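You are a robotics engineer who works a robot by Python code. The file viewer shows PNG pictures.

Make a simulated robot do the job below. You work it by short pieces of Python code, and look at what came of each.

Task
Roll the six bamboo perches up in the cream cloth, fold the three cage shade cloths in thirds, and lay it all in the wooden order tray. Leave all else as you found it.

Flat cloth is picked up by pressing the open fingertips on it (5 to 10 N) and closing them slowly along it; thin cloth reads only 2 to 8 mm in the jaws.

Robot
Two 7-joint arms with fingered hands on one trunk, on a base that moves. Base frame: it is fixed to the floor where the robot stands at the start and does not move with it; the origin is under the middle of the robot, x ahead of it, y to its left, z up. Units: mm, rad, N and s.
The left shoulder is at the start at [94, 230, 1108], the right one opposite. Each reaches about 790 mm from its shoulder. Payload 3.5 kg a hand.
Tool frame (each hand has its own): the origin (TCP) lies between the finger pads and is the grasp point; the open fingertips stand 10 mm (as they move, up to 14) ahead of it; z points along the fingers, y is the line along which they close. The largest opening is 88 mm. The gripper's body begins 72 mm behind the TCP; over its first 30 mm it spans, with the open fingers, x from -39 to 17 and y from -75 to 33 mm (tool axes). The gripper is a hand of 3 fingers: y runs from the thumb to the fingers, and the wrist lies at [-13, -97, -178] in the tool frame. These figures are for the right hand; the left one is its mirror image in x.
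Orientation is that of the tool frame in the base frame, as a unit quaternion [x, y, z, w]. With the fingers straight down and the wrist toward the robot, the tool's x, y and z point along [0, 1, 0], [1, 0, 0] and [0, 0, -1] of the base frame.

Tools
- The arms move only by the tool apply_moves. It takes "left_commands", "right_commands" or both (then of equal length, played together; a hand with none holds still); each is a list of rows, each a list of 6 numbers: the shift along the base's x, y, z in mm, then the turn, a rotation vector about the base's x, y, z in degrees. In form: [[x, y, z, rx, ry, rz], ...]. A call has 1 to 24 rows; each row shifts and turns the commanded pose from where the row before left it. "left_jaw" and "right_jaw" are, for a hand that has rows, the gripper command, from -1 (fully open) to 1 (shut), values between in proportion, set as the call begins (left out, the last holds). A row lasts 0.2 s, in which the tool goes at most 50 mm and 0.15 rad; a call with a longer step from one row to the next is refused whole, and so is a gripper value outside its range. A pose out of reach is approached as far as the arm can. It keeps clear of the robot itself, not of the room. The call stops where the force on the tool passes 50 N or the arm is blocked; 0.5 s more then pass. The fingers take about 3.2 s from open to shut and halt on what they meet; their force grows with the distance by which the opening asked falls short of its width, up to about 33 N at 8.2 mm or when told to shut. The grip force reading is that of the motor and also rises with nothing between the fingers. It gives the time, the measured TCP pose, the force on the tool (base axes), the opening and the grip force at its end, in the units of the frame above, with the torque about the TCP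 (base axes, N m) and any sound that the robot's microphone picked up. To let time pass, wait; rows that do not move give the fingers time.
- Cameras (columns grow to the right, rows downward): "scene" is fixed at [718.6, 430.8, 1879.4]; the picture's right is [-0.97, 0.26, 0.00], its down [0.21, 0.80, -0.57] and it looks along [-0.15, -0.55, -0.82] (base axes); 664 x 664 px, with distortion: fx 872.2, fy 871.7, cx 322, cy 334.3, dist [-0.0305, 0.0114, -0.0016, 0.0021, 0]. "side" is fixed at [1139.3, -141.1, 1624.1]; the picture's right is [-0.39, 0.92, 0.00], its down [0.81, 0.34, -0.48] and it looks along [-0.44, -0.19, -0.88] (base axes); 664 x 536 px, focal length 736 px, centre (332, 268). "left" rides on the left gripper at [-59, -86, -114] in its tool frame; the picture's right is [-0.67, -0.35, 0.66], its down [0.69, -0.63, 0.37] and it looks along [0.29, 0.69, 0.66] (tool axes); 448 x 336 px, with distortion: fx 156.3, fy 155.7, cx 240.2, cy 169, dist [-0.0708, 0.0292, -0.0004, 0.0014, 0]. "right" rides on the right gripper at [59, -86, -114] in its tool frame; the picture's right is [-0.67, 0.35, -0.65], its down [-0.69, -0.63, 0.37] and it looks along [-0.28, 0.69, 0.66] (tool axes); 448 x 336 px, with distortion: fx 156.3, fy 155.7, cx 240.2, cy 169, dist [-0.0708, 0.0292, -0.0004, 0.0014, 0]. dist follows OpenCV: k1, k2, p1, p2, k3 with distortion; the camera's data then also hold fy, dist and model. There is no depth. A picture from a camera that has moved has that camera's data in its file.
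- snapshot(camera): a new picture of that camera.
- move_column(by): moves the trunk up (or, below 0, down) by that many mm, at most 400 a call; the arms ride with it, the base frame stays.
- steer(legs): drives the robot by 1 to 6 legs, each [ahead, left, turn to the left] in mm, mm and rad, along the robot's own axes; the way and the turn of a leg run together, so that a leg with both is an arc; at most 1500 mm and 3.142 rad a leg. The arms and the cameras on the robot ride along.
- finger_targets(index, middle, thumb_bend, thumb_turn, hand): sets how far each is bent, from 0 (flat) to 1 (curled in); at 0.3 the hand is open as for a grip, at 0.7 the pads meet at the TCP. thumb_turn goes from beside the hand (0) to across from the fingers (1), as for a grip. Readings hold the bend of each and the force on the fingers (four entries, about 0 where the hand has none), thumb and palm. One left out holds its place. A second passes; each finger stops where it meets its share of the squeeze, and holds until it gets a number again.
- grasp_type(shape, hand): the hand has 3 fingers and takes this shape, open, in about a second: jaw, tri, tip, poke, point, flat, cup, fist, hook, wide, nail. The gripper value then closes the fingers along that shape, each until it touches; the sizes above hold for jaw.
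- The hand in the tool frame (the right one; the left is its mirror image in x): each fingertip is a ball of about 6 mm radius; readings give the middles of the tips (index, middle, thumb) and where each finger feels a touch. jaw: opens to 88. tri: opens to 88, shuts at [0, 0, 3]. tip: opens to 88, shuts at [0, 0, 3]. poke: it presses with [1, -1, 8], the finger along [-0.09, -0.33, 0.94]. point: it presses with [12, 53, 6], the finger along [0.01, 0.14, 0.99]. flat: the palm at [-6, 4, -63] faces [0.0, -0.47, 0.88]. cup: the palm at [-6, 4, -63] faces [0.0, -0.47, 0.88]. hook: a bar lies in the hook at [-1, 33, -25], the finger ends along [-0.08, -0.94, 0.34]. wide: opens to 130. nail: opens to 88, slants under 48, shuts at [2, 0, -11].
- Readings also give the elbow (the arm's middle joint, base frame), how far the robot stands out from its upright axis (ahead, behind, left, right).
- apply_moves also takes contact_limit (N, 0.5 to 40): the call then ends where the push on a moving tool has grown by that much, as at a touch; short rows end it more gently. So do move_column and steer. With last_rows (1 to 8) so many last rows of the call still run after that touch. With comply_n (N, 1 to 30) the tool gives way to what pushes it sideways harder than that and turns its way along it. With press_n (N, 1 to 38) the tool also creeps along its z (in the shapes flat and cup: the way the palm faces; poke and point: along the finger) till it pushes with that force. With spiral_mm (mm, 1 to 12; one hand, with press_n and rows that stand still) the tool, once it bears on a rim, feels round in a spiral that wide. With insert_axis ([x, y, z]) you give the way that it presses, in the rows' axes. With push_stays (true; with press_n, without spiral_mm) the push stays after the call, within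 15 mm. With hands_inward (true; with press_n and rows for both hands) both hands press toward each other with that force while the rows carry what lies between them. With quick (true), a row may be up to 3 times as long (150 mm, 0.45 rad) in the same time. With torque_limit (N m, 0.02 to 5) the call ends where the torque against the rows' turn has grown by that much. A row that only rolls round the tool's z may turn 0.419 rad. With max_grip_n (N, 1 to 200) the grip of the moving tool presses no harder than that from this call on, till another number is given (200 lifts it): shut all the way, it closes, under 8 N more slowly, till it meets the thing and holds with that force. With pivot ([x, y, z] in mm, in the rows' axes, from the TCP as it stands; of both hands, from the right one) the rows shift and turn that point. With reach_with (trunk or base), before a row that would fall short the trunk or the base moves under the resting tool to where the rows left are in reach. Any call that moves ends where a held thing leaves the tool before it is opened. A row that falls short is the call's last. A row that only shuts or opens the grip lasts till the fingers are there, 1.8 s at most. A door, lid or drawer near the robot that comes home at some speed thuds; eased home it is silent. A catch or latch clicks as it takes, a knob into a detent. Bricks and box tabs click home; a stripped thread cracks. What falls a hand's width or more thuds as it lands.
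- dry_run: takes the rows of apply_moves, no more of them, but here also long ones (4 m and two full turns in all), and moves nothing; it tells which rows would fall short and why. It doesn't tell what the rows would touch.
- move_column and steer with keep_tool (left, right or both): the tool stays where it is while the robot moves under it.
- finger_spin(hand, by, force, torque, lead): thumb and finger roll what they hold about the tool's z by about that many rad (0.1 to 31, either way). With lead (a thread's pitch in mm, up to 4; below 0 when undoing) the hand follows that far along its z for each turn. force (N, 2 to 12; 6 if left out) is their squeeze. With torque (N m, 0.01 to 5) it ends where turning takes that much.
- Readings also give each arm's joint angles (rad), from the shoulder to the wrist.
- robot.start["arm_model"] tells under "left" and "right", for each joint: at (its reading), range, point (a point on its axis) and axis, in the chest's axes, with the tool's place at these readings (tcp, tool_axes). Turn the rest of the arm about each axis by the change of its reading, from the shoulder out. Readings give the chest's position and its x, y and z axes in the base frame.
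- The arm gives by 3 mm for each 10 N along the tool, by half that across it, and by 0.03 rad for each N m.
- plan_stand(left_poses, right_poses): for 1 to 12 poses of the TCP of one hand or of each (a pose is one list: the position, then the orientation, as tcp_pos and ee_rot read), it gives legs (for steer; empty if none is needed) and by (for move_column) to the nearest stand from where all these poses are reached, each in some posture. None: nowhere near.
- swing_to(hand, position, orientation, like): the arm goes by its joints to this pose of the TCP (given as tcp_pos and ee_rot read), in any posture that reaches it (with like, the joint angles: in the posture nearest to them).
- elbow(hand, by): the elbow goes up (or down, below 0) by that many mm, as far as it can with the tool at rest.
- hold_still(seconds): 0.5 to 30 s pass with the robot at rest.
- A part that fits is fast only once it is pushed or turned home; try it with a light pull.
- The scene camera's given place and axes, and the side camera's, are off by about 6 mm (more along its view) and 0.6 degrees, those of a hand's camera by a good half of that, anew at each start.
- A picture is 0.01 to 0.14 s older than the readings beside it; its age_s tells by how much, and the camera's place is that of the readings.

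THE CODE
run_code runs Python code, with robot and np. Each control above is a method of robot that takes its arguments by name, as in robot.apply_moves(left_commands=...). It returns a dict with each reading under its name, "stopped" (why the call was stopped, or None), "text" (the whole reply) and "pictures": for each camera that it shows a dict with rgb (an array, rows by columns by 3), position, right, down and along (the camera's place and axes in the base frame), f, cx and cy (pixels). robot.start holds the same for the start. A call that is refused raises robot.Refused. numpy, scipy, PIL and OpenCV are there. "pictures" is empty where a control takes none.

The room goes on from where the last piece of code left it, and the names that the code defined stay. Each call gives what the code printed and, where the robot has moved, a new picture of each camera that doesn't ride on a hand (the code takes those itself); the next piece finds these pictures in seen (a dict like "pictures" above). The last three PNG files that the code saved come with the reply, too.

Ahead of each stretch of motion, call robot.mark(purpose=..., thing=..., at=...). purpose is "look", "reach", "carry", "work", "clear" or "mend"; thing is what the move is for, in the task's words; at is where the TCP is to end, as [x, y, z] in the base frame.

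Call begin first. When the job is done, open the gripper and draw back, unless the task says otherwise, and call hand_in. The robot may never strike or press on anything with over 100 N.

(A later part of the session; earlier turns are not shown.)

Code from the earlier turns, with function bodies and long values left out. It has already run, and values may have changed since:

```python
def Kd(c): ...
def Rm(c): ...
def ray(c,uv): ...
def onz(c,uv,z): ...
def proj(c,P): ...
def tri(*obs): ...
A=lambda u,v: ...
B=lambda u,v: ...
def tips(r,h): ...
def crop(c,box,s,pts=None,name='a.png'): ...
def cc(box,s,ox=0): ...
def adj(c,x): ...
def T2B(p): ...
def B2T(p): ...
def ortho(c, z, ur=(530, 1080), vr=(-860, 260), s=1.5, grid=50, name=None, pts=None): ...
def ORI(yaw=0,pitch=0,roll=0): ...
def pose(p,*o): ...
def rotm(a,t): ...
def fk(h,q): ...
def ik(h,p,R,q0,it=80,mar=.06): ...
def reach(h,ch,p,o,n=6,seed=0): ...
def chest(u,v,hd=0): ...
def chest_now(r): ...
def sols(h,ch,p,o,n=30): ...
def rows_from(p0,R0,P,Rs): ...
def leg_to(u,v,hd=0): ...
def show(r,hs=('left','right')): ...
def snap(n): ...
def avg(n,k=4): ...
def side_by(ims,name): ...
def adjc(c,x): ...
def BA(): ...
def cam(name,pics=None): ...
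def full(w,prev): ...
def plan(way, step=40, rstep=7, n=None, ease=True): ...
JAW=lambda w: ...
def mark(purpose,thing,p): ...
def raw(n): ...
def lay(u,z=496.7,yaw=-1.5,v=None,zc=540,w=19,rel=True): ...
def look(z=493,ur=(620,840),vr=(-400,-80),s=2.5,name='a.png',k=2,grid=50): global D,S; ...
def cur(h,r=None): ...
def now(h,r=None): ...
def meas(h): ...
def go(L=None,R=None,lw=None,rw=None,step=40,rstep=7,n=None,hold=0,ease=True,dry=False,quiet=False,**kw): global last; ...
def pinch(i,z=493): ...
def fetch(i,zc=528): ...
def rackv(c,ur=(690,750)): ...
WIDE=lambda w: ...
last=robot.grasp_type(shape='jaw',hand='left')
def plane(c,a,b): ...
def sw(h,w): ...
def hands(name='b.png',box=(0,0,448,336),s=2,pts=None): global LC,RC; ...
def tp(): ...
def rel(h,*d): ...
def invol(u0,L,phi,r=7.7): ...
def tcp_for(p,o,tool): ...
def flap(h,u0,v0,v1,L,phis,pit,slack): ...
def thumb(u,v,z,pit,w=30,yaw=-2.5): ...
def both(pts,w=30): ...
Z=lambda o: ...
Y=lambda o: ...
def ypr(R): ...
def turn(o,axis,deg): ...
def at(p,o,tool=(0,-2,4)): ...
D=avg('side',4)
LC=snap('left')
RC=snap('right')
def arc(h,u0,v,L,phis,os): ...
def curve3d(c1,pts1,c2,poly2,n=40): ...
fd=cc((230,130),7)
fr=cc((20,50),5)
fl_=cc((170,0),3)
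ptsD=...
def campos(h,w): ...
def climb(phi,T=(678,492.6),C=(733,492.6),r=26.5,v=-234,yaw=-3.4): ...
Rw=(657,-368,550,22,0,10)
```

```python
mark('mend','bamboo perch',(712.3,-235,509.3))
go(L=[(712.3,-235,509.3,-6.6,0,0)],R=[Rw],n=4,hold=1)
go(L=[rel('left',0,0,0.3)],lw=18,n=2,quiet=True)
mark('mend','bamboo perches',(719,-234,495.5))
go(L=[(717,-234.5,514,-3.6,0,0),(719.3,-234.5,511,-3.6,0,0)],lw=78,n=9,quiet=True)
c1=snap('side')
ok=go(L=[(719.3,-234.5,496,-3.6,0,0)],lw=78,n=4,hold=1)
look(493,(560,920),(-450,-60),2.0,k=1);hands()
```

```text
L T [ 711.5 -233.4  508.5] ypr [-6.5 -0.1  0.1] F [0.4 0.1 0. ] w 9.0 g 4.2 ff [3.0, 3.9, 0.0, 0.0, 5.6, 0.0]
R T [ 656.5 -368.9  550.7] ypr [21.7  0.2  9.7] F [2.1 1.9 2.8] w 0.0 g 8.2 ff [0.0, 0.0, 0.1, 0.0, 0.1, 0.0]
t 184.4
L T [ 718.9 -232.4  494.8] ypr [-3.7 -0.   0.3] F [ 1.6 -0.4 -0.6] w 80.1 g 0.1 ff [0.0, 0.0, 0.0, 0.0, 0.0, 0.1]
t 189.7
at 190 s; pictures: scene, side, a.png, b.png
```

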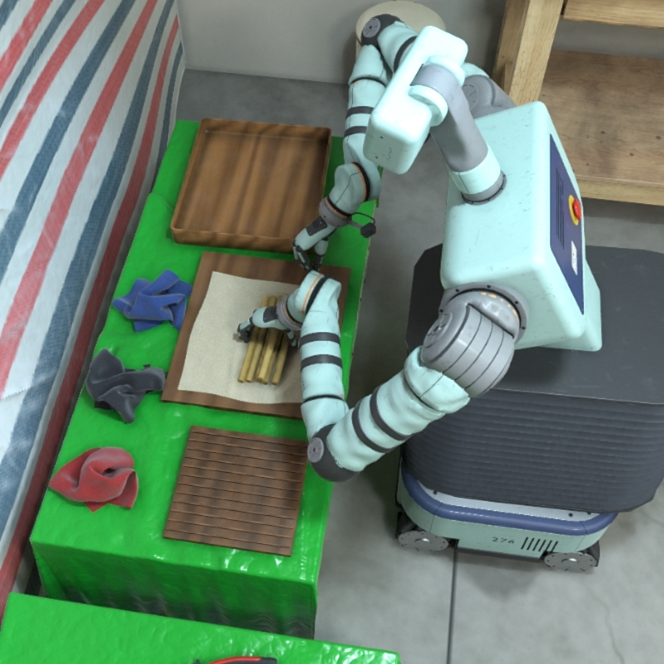

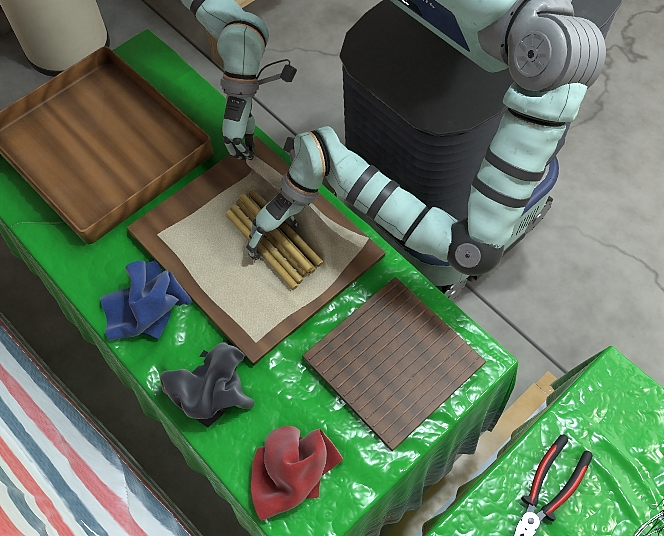

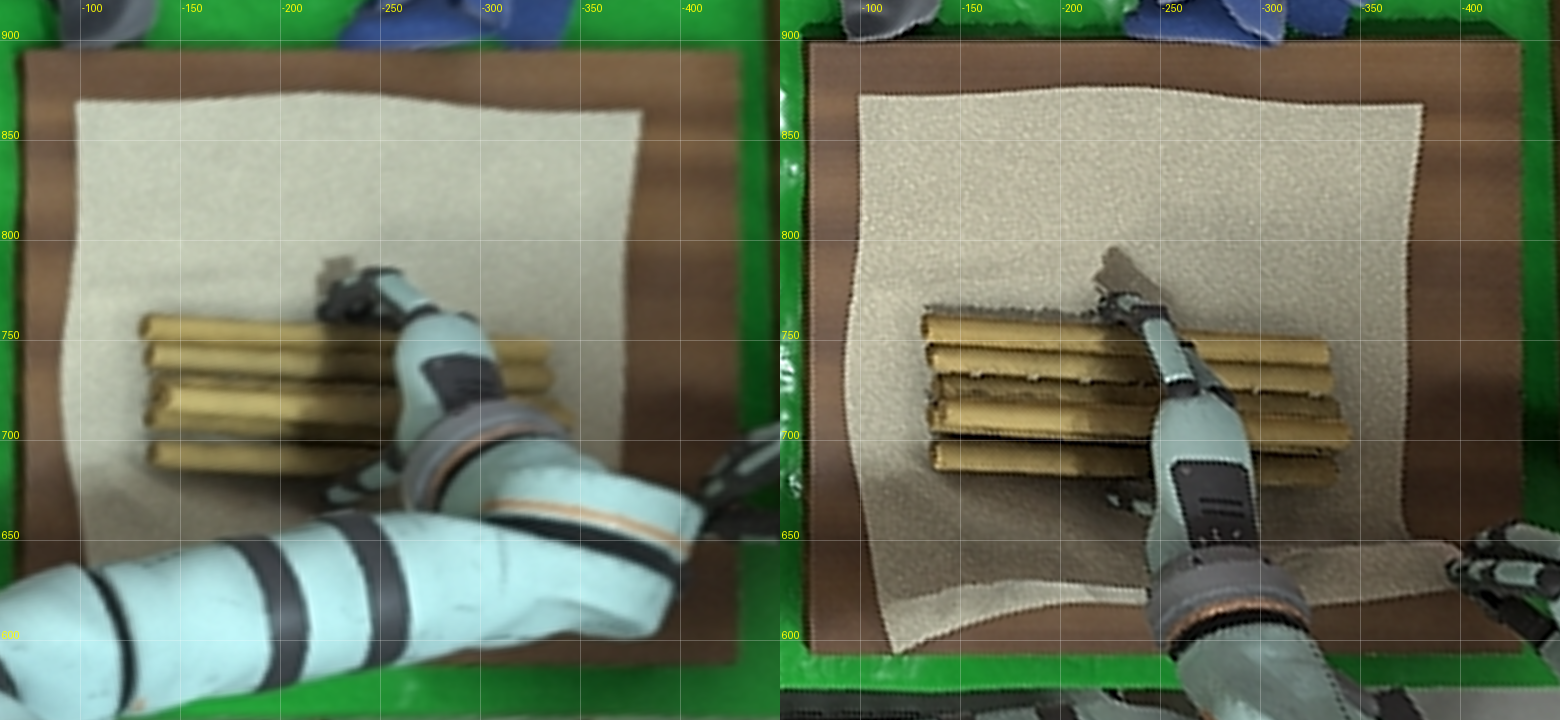

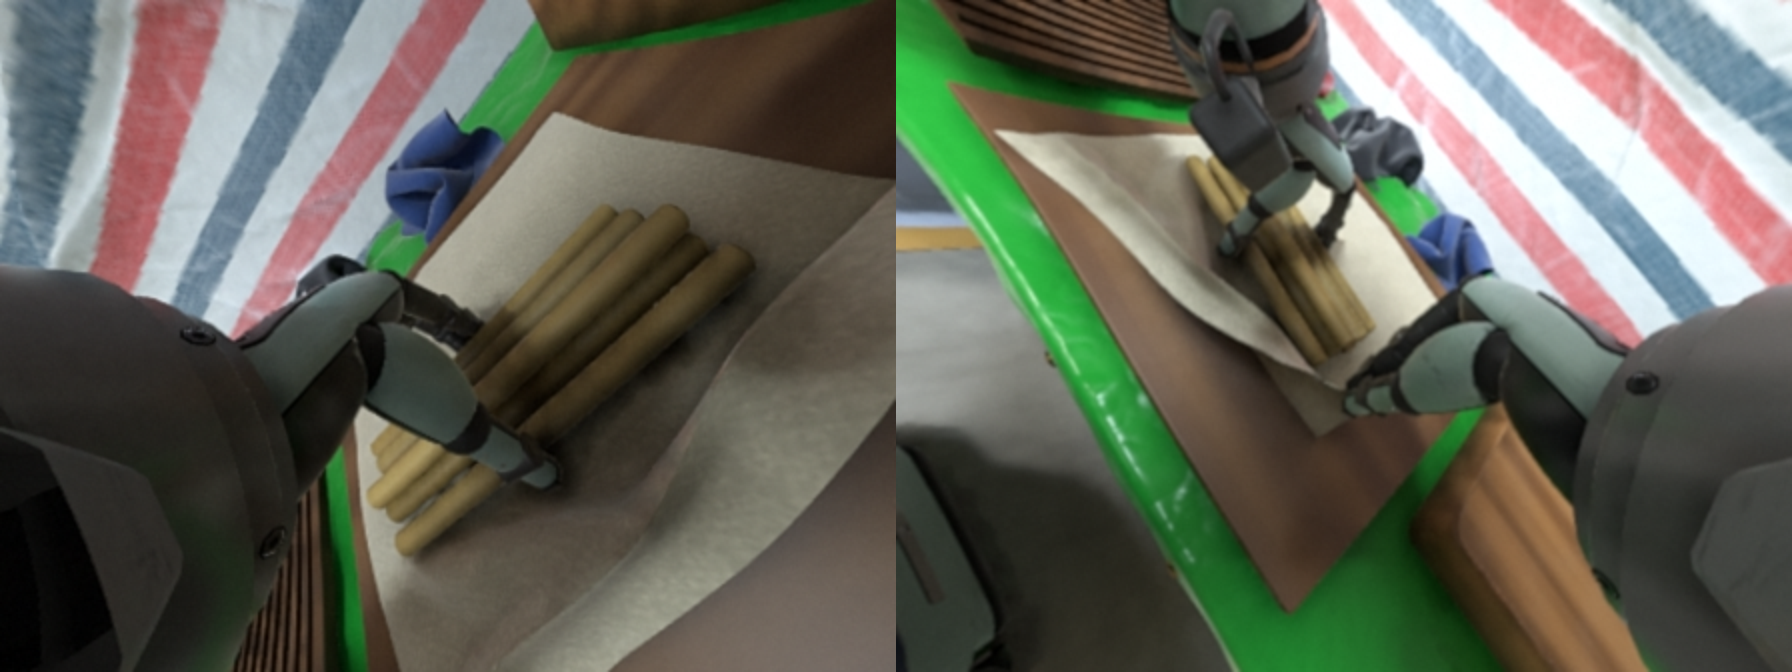

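```python
def touch(h):
    print(' tips',[B2T(p).round(1) for p in np.array(last[h+'_fingertips']).reshape(-1,3)] if True else '', 'touch',last.get(h+'_touch'))
print(last['left_fingertips'])
go(L=[(719.3,-235,496.3,-3.6,0,0)],lw=62,n=2,hold=3,max_grip_n=3.5)
print(last['left_fingertips'],last.get('left_touch'))
hands()
```

```text
[[-5.3, 44.0, 4.1], [8.6, 44.6, 2.6], [0.4, -45.1, 2.7]]
L T [ 718.5 -233.6  494.9] ypr [-3.7  0.1  0.2] F [ 0.9  0.5 -0.6] w 67.2 g 3.4 ff [1.7, 1.6, 0.0, 0.0, 3.1, 0.0]
t 192.0
[[-5.1, 37.5, 3.2], [9.4, 38.3, 3.2], [0.0, -39.6, 3.7]] [[-5.5, 33.4, 2.2], [8.5, 34.1, 2.7], [0.2, -34.6, 2.1]]
at 193 s; pictures: scene, side, b.png
```

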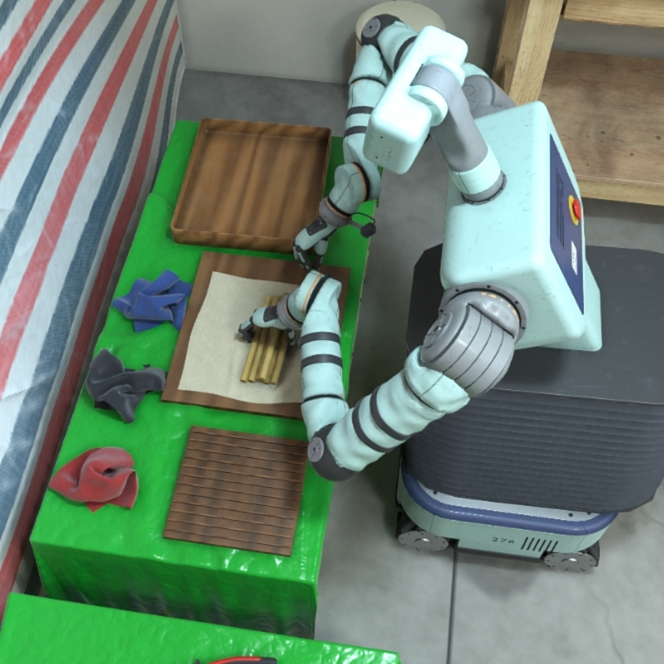

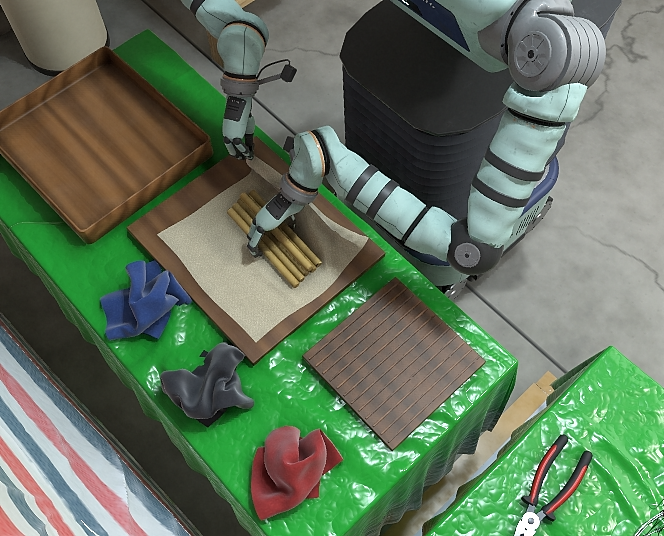

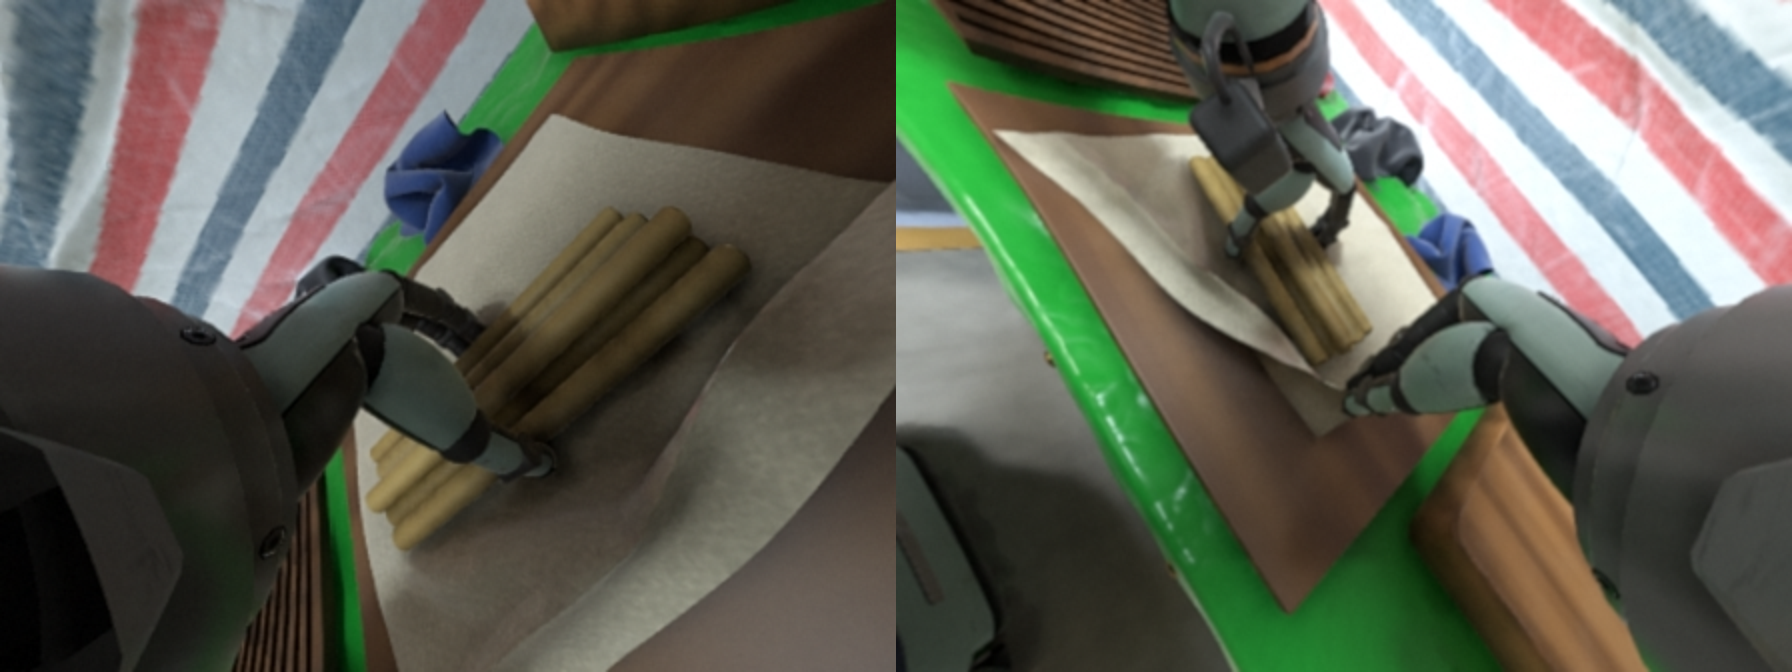

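```python
def climb(phi,T=(679,491.8),C=(731.8,492.6),r=24.4,v=-235,yaw=-3.6):
    F=np.array(C)+r*np.array([np.cos(np.radians(phi)),np.sin(np.radians(phi))]);dd=F-np.array(T)
    pit=-np.degrees(np.arctan2(dd[1],dd[0]));m=(F+np.array(T))/2+[0.8,1.2]
    o_=(yaw,pit,0);return (*tcp_for((m[0],v,m[1]),o_,(0,-0.9,3.4)),*o_),np.linalg.norm(dd)-10.3
go(L=[climb(p)[0] for p in(15,30,45,58)],lw=52,n=7,max_grip_n=3.5)
print(climb(58),last['left_fingertips'],last.get('left_touch'))
hands();D=snap('side');crop(D,(210,170,350,310),6,None,'a.png')
```

```text
L T [ 711.5 -233.6  507.4] ypr [ -3.3 -18.4  -0.2] F [1.4 0.2 3.1] w 53.2 g 0.1 ff [1.5, 2.3, 0.0, 0.0, 2.0, 0.0]
t 194.4
((np.float64(712.4641667717882), np.float64(-234.98736369906595), np.float64(507.2575255923659), -3.6, np.float64(-18.106684569095265), 0), np.float64(58.85460194858898)) [[-5.5, 32.6, 3.2], [8.7, 33.0, 3.0], [0.1, -33.8, 1.8]] [[-5.2, 30.4, 6.4], [9.1, 30.2, 7.4], [0.5, -28.7, 4.7]]
at 194 s; pictures: scene, side, b.png, a.png
```

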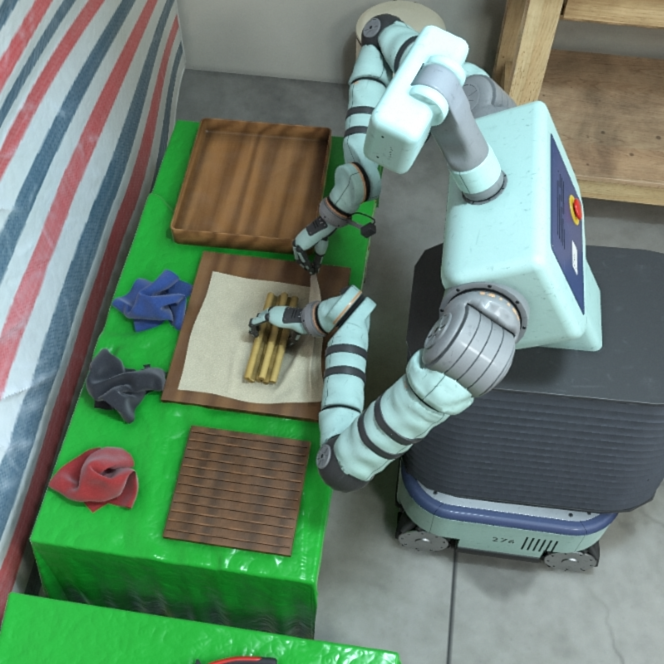

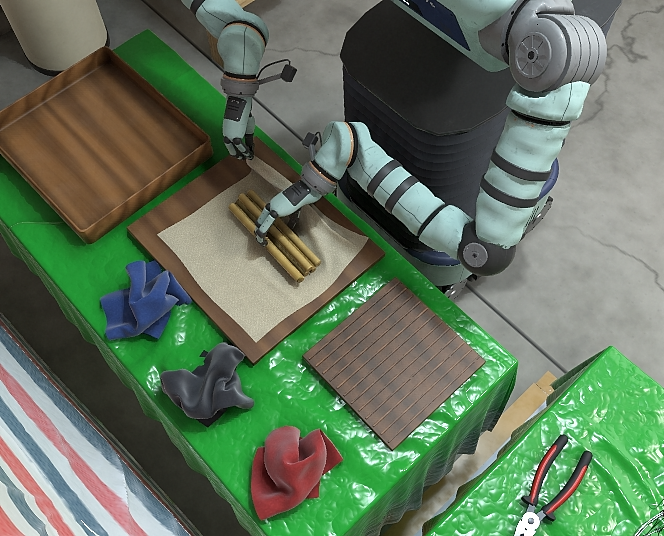

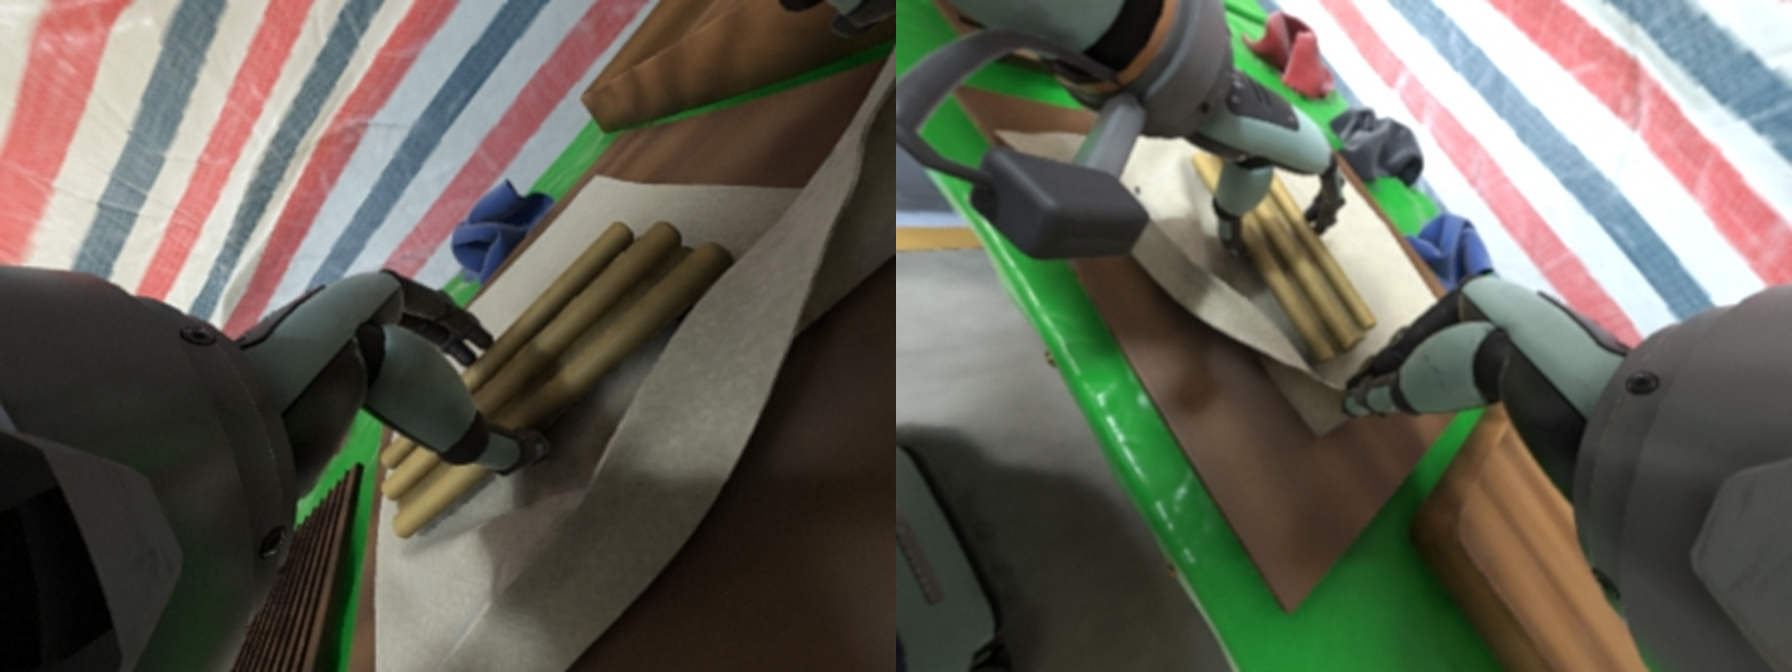

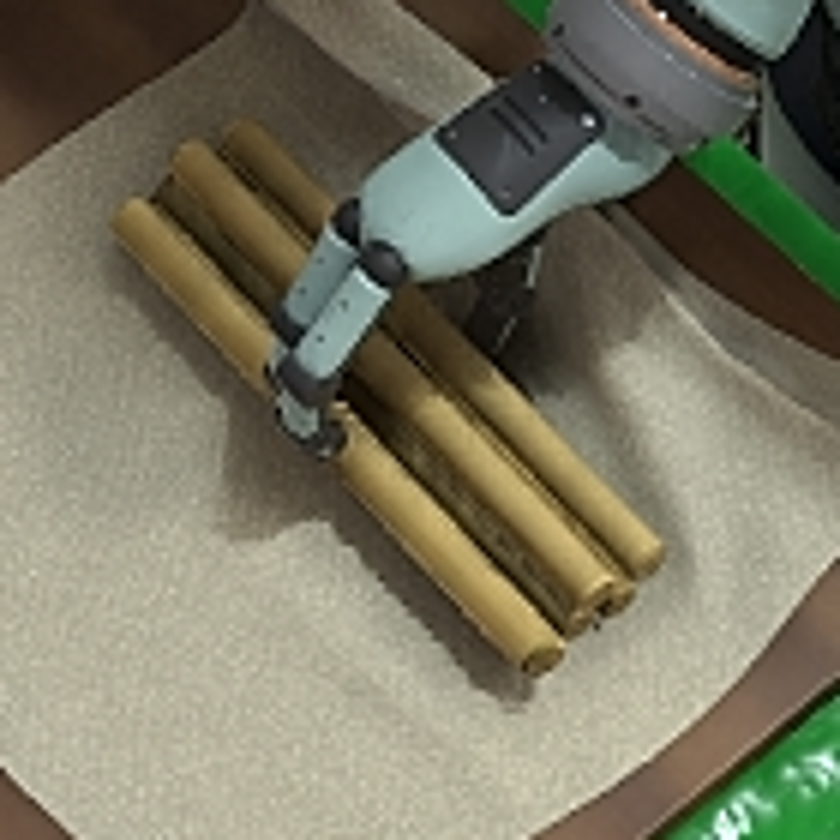

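```python
go(L=[climb(p,T=(679.5,492),r=24.2)[0] for p in(72,87,100,112)],lw=38,n=7,max_grip_n=3.5)
print(climb(112),last['left_fingertips'],last.get('left_touch'))
hands();D=snap('side');crop(D,(210,150,380,320),6,None,'a.png')
```

```text
L T [ 700.2 -233.5  506.9] ypr [ -3.4 -28.3   0.1] F [ 1.3 -1.1  0.3] w 37.8 g 0.1 ff [0.1, 0.0, 0.0, 0.1, 0.0, 0.0]
t 196.3
((np.float64(700.8171026476994), np.float64(-234.94886944416405), np.float64(508.1331791419158), -3.6, np.float64(-28.213467487333606), 0), np.float64(39.246048528849514)) [[-5.2, 25.2, 2.9], [8.7, 25.5, 2.9], [0.0, -25.4, 2.8]] None
at 196 s; pictures: scene, side, b.png, a.png
```

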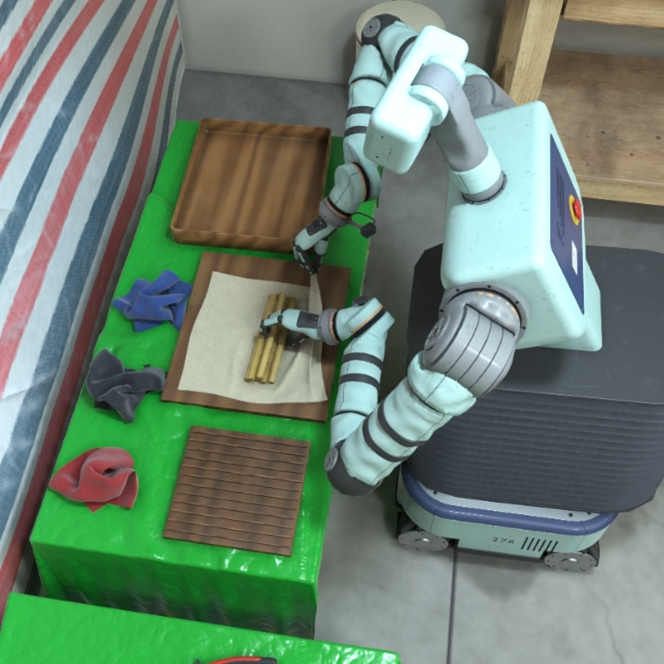

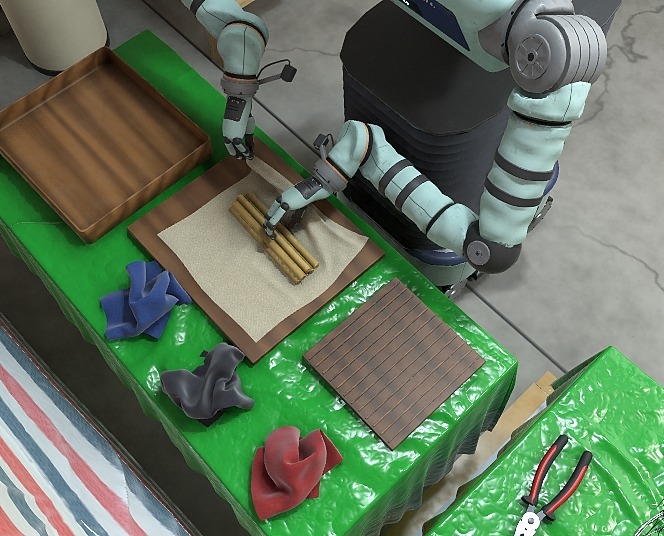

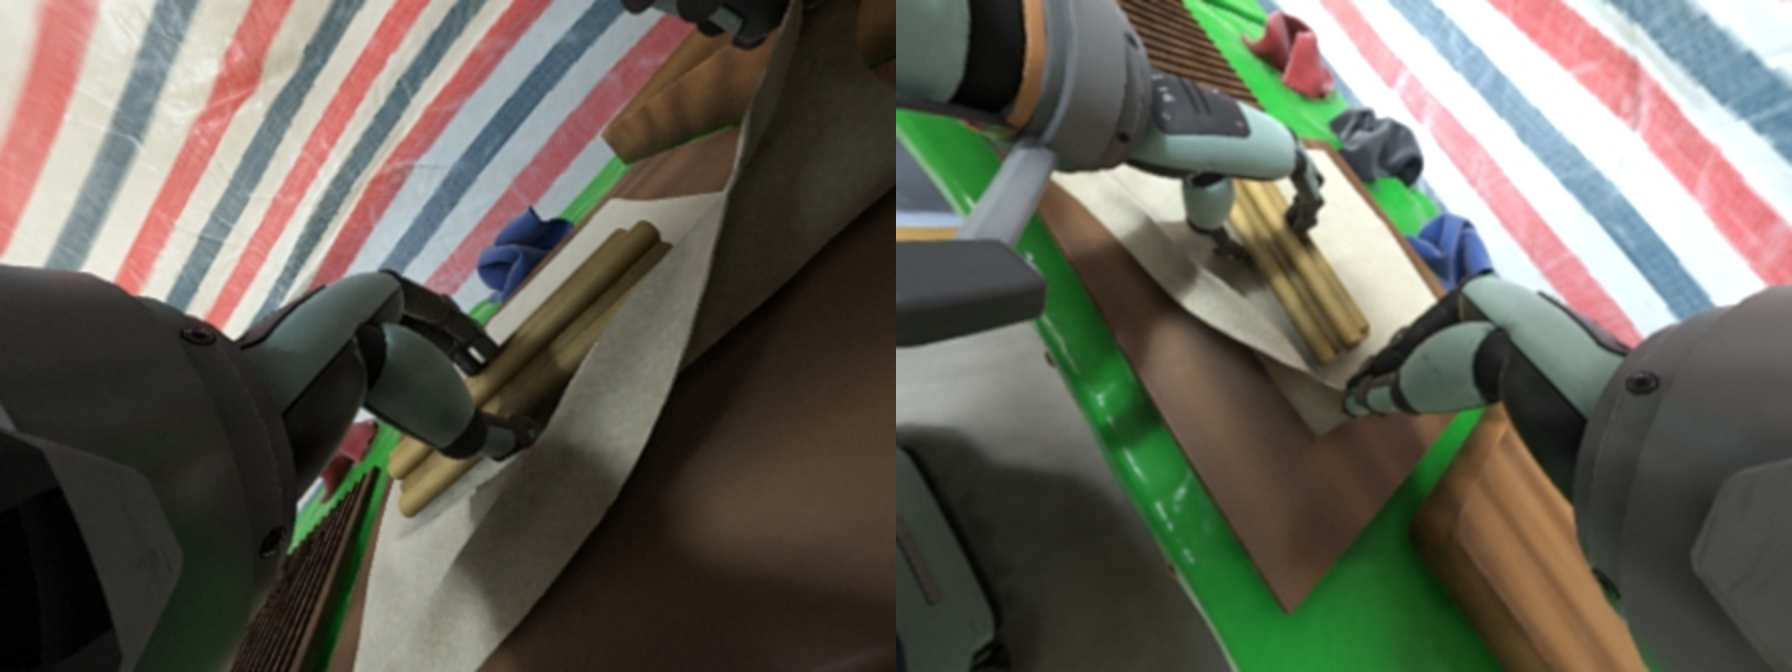

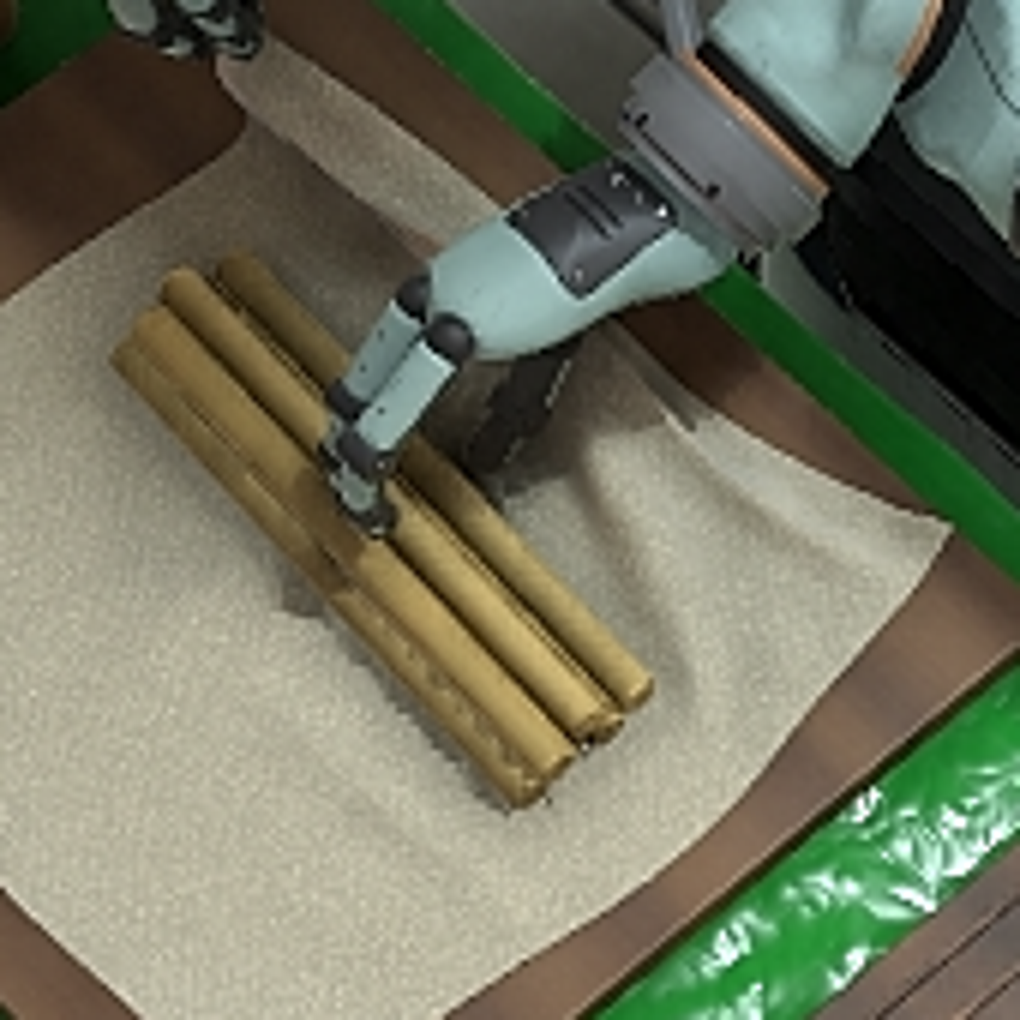

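```python
S=snap('scene')
fd=cc((210,150),6)
for p,z in[((640,693),492.6),((605,728),504.7),((562,770),504.7),((528,793),492.6),((952,525),486),((880,503),486),((790,468),486),((880,620),486),((740,800),486)]:
    print(p,B2T(onz(D,fd(*p),z)).round(1))
side_by([ortho(c,486,(570,800),(-260,-70),4,20) for c in(S,D)],'a.png')
```

```text
(640, 693) [ 699.5 -139.7  492.6]
(605, 728) [ 718.9 -133.   504.7]
(562, 770) [ 737.1 -131.3  504.7]
(528, 793) [ 745.5 -137.3  492.6]
(952, 525) [ 589.5 -121.2  486. ]
(880, 503) [ 600.1 -141.5  486. ]
(790, 468) [ 611.6 -169.   486. ]
(880, 620) [ 628.1 -112.2  486. ]
(740, 800) [699.6 -96.4 486. ]
at 196 s; pictures: a.png
```

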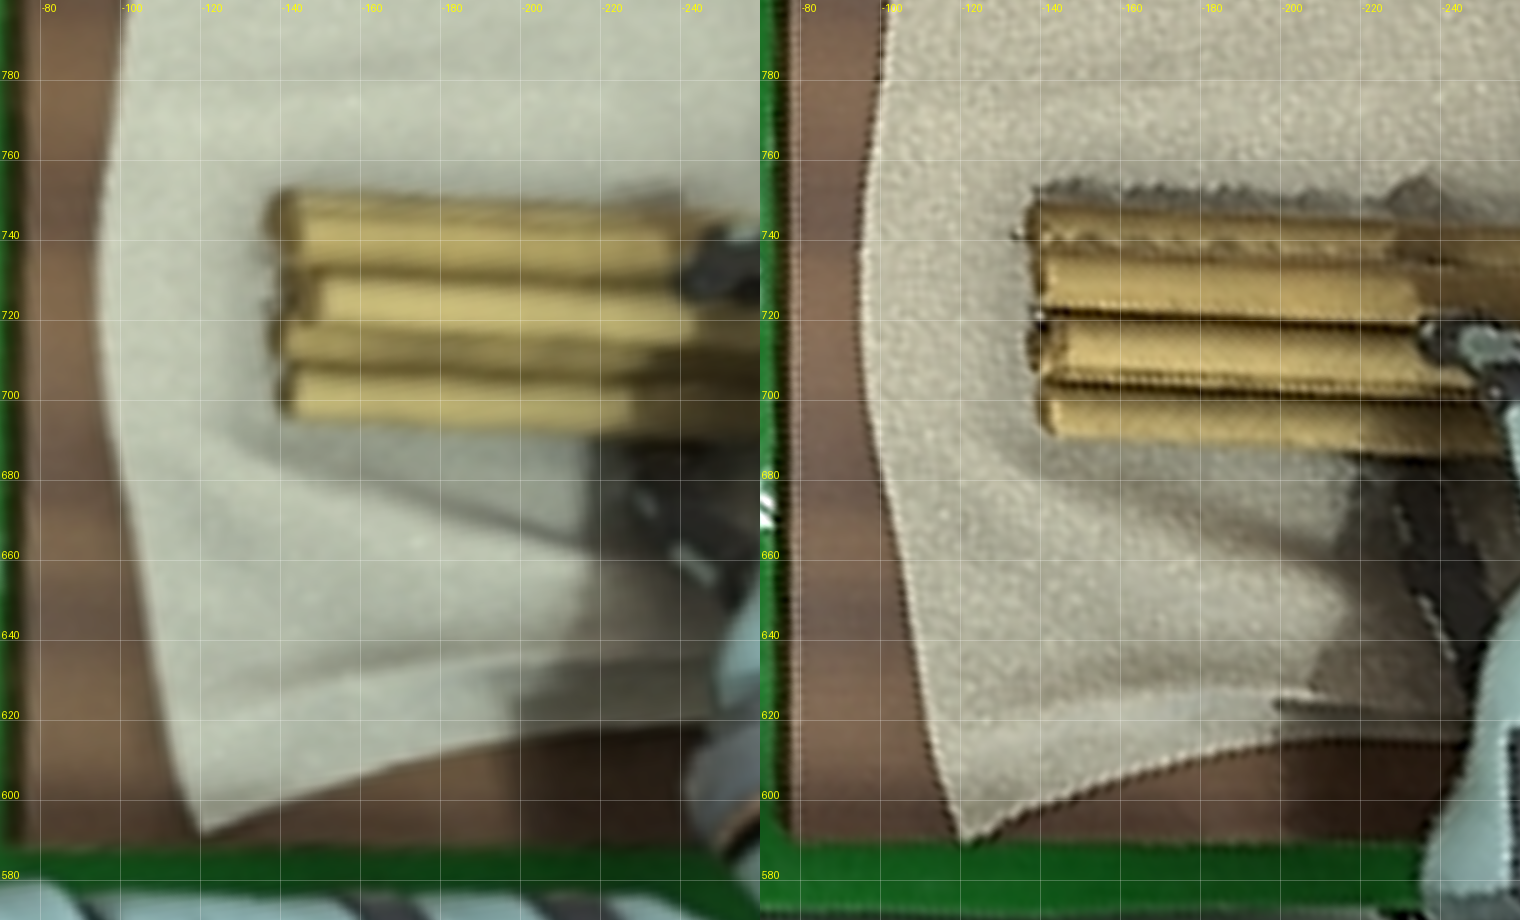

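```python
def fing(u,v,z,o_,w): return (*tcp_for((u,v,z),o_,(0,w/2+6.3,2.9)),*o_)
oc=(-22,-16,0)
Pa=fing(610,-128,491.6,oc,24);Pb=fing(591,-120.5,491.6,(-22,-20,0),0)
print(np.round(Pa,1),np.round(Pb,1),sw('left',Pb),campos('left',Pb))
go(L=[(690,-230,535,-5,-26,0),(630,-160,540,-16,-18,0),(Pa[0],Pa[1],510,*oc),Pa,Pb],dry=True)
print(last['stands out'],last['left_joint angles'],last['right_joint angles'])
```

```text
[ 592.9 -121.1  489.3  -22.   -16.     0. ] [ 584.6 -117.9  492.2  -22.   -20.     0. ] (array([449., -49., 626.]), 276) [ 451.4 -127.7  569.9]
7 every row is in reach
left fingertips at the last pose, as now bent (base frame): [[502.0, -362.0, 497.0], [512.0, -352.0, 497.0], [473.0, -325.0, 480.0]]
[530.0, 260.0, 360.0, 540.0] [0.932, 0.459, -1.297, 1.957, -0.035, -1.885, 2.101] [1.412, 1.312, -1.581, 2.435, 0.525, -1.101, 1.913]
at 196 s; pictures: scene, side
```

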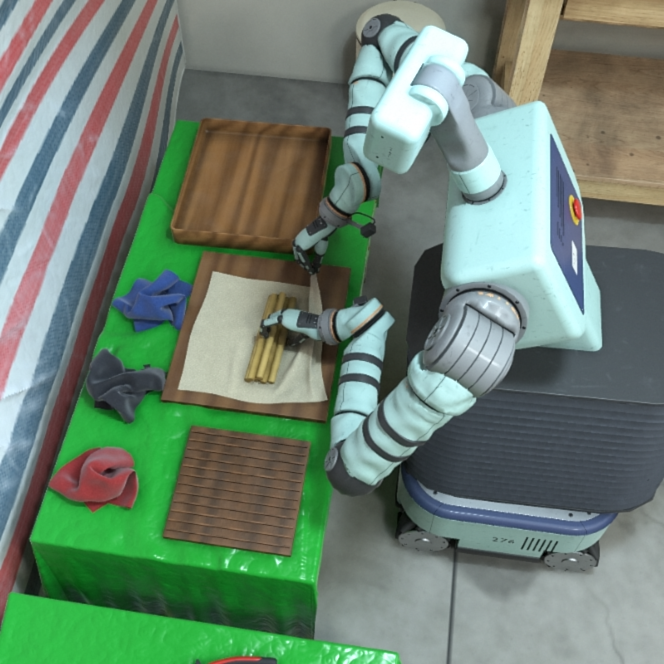

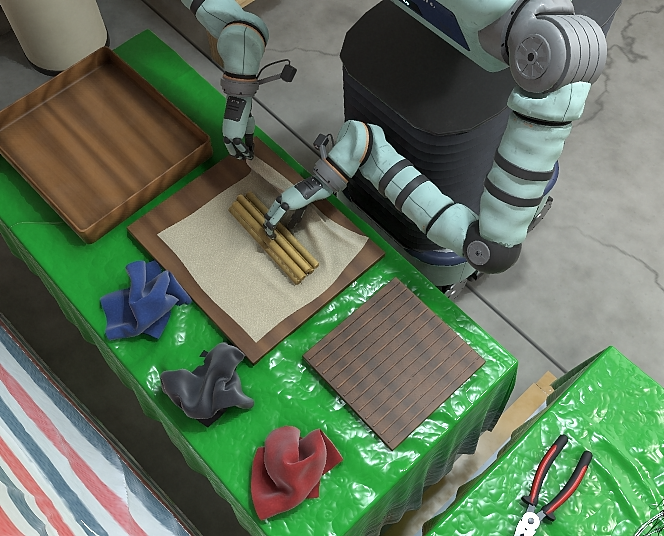

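```python
mark('reach','cream cloth',Pa)
go(L=[(696,-235,530,-4,-27,0),(640,-170,540,-15,-19,0),(Pa[0]+1,Pa[1],506,*oc)],n=9,quiet=True)
go(L=[(Pa[0]+.6,Pa[1]-.5,Pa[2]-0.3,*oc)],lw=24,n=4,hold=1)
print(last['left_fingertips'],last.get('left_touch'))
hands();D=snap('side');crop(D,(230,150,400,320),6,None,'a.png')
```

```text
L T [ 593.1 -120.5  489.2] ypr [-22.  -16.3   0.2] F [ 2.  -0.8  4.1] w 25.5 g 0.1 ff [0.0, 0.0, 0.0, 0.0, 0.0, 0.1]
t 200.5
[[-5.5, 18.1, 3.0], [9.0, 18.1, 1.9], [-0.2, -18.0, 1.9]] None
at 200 s; pictures: scene, side, b.png, a.png
```

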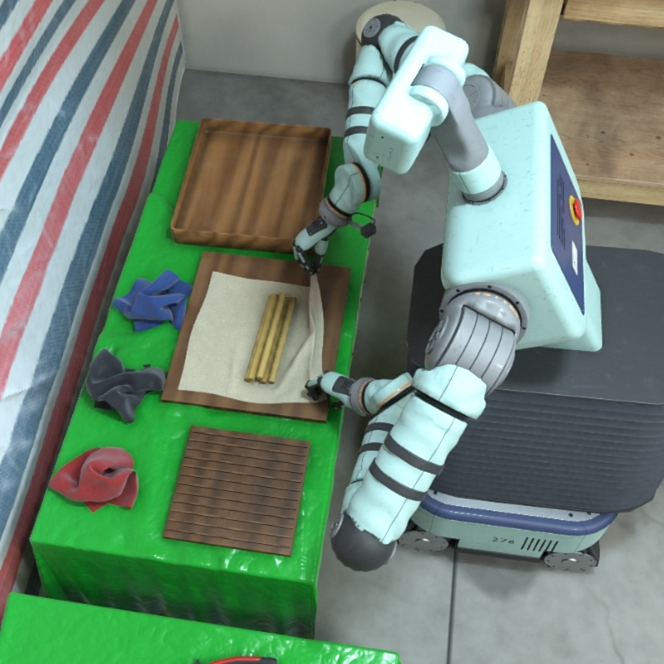

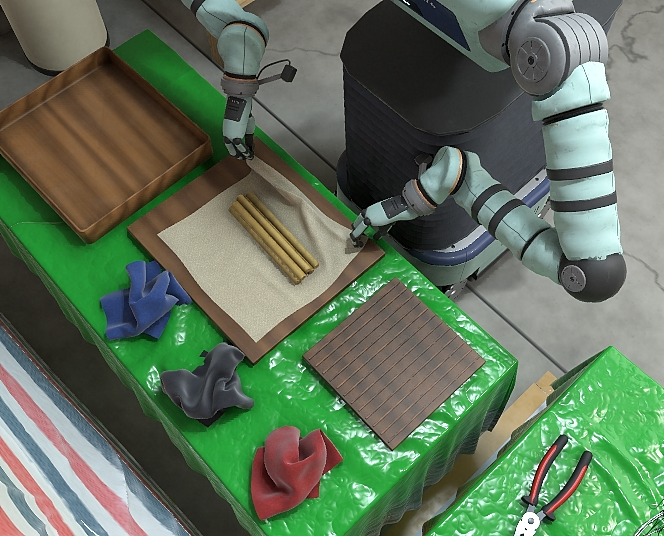

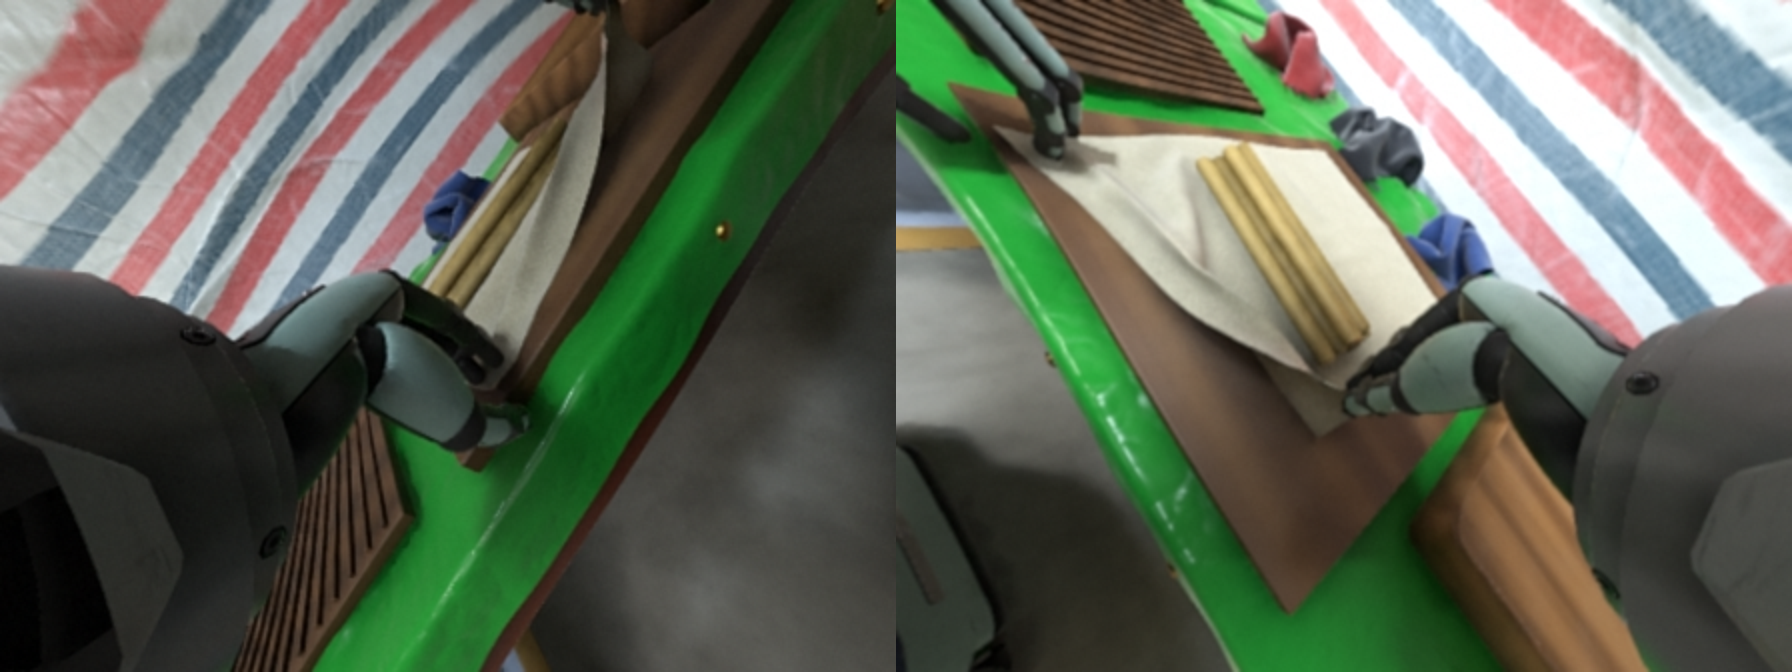

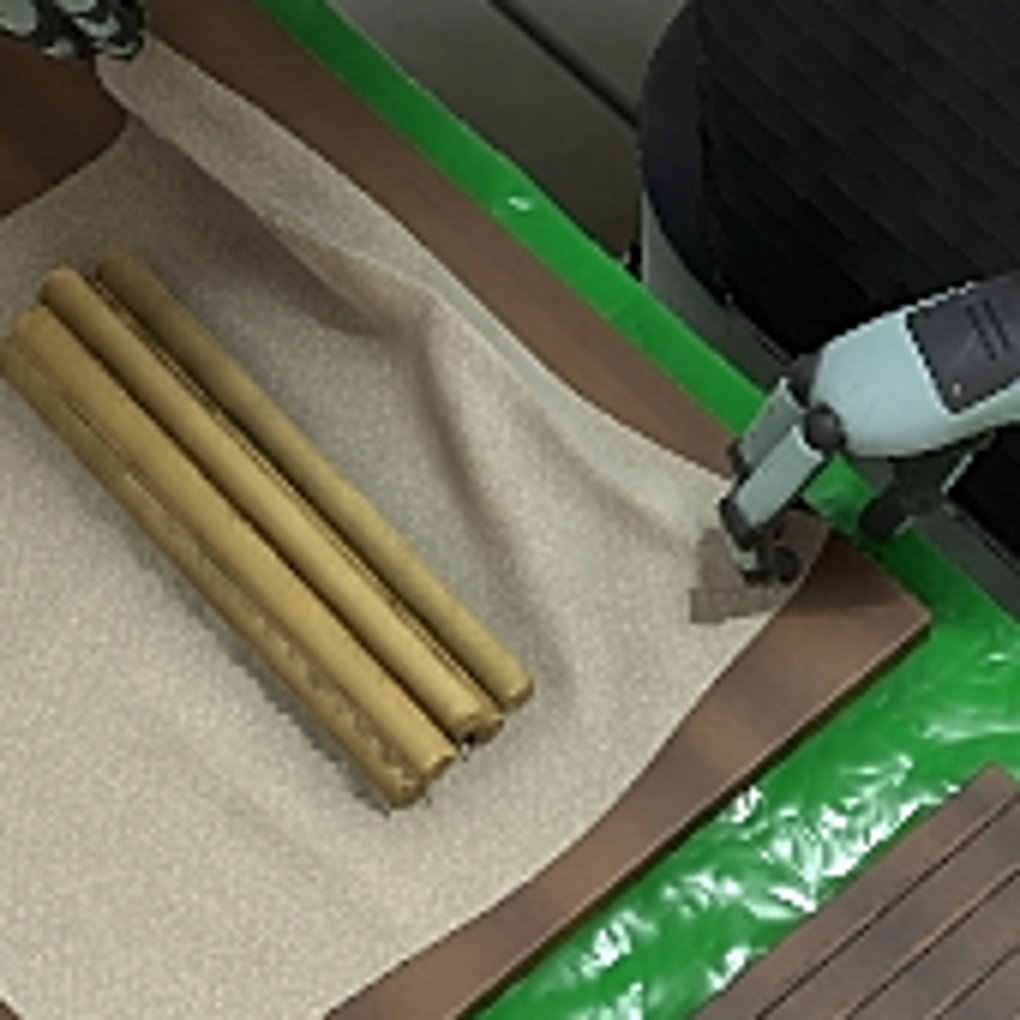

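```python
def fing2(u,v,z,o_,dist): return (*(tcp_for((u,v,z),o_,(0,dist/2,2.5))+[0.4,-1,0]),*o_)
mark('reach','cream cloth',(598,-120,494))
go(L=[fing2(606,-124.5,491.3,(-22,-19,0),30),fing2(603.2,-122.6,491.3,(-22,-22.5,0),24.6)],lw=12.5,n=4,max_grip_n=5)
print(last['left_fingertips'],last.get('left_touch'))
c1=snap('left');c2=snap('right');c3=snap('side')
side_by([crop(c1,(200,150,300,250),6,None,None),crop(c2,(10,30,110,130),6,None,None),crop(c3,(335,210,395,270),10,None,None)],'a.png')
```

```text
L T [ 591.  -117.6  488.7] ypr [-22.  -22.8  -0.1] F [ 1.  -0.9  1. ] w 16.0 g 5.5 ff [0.0, 0.0, 0.0, 0.1, 1.2, 0.0]
t 201.7
[[-5.5, 12.1, 3.2], [9.2, 14.0, 2.7], [-0.7, -9.8, 1.8]] [None, None, [2.2, -5.1, 3.9]]
at 202 s; pictures: scene, side, a.png
```

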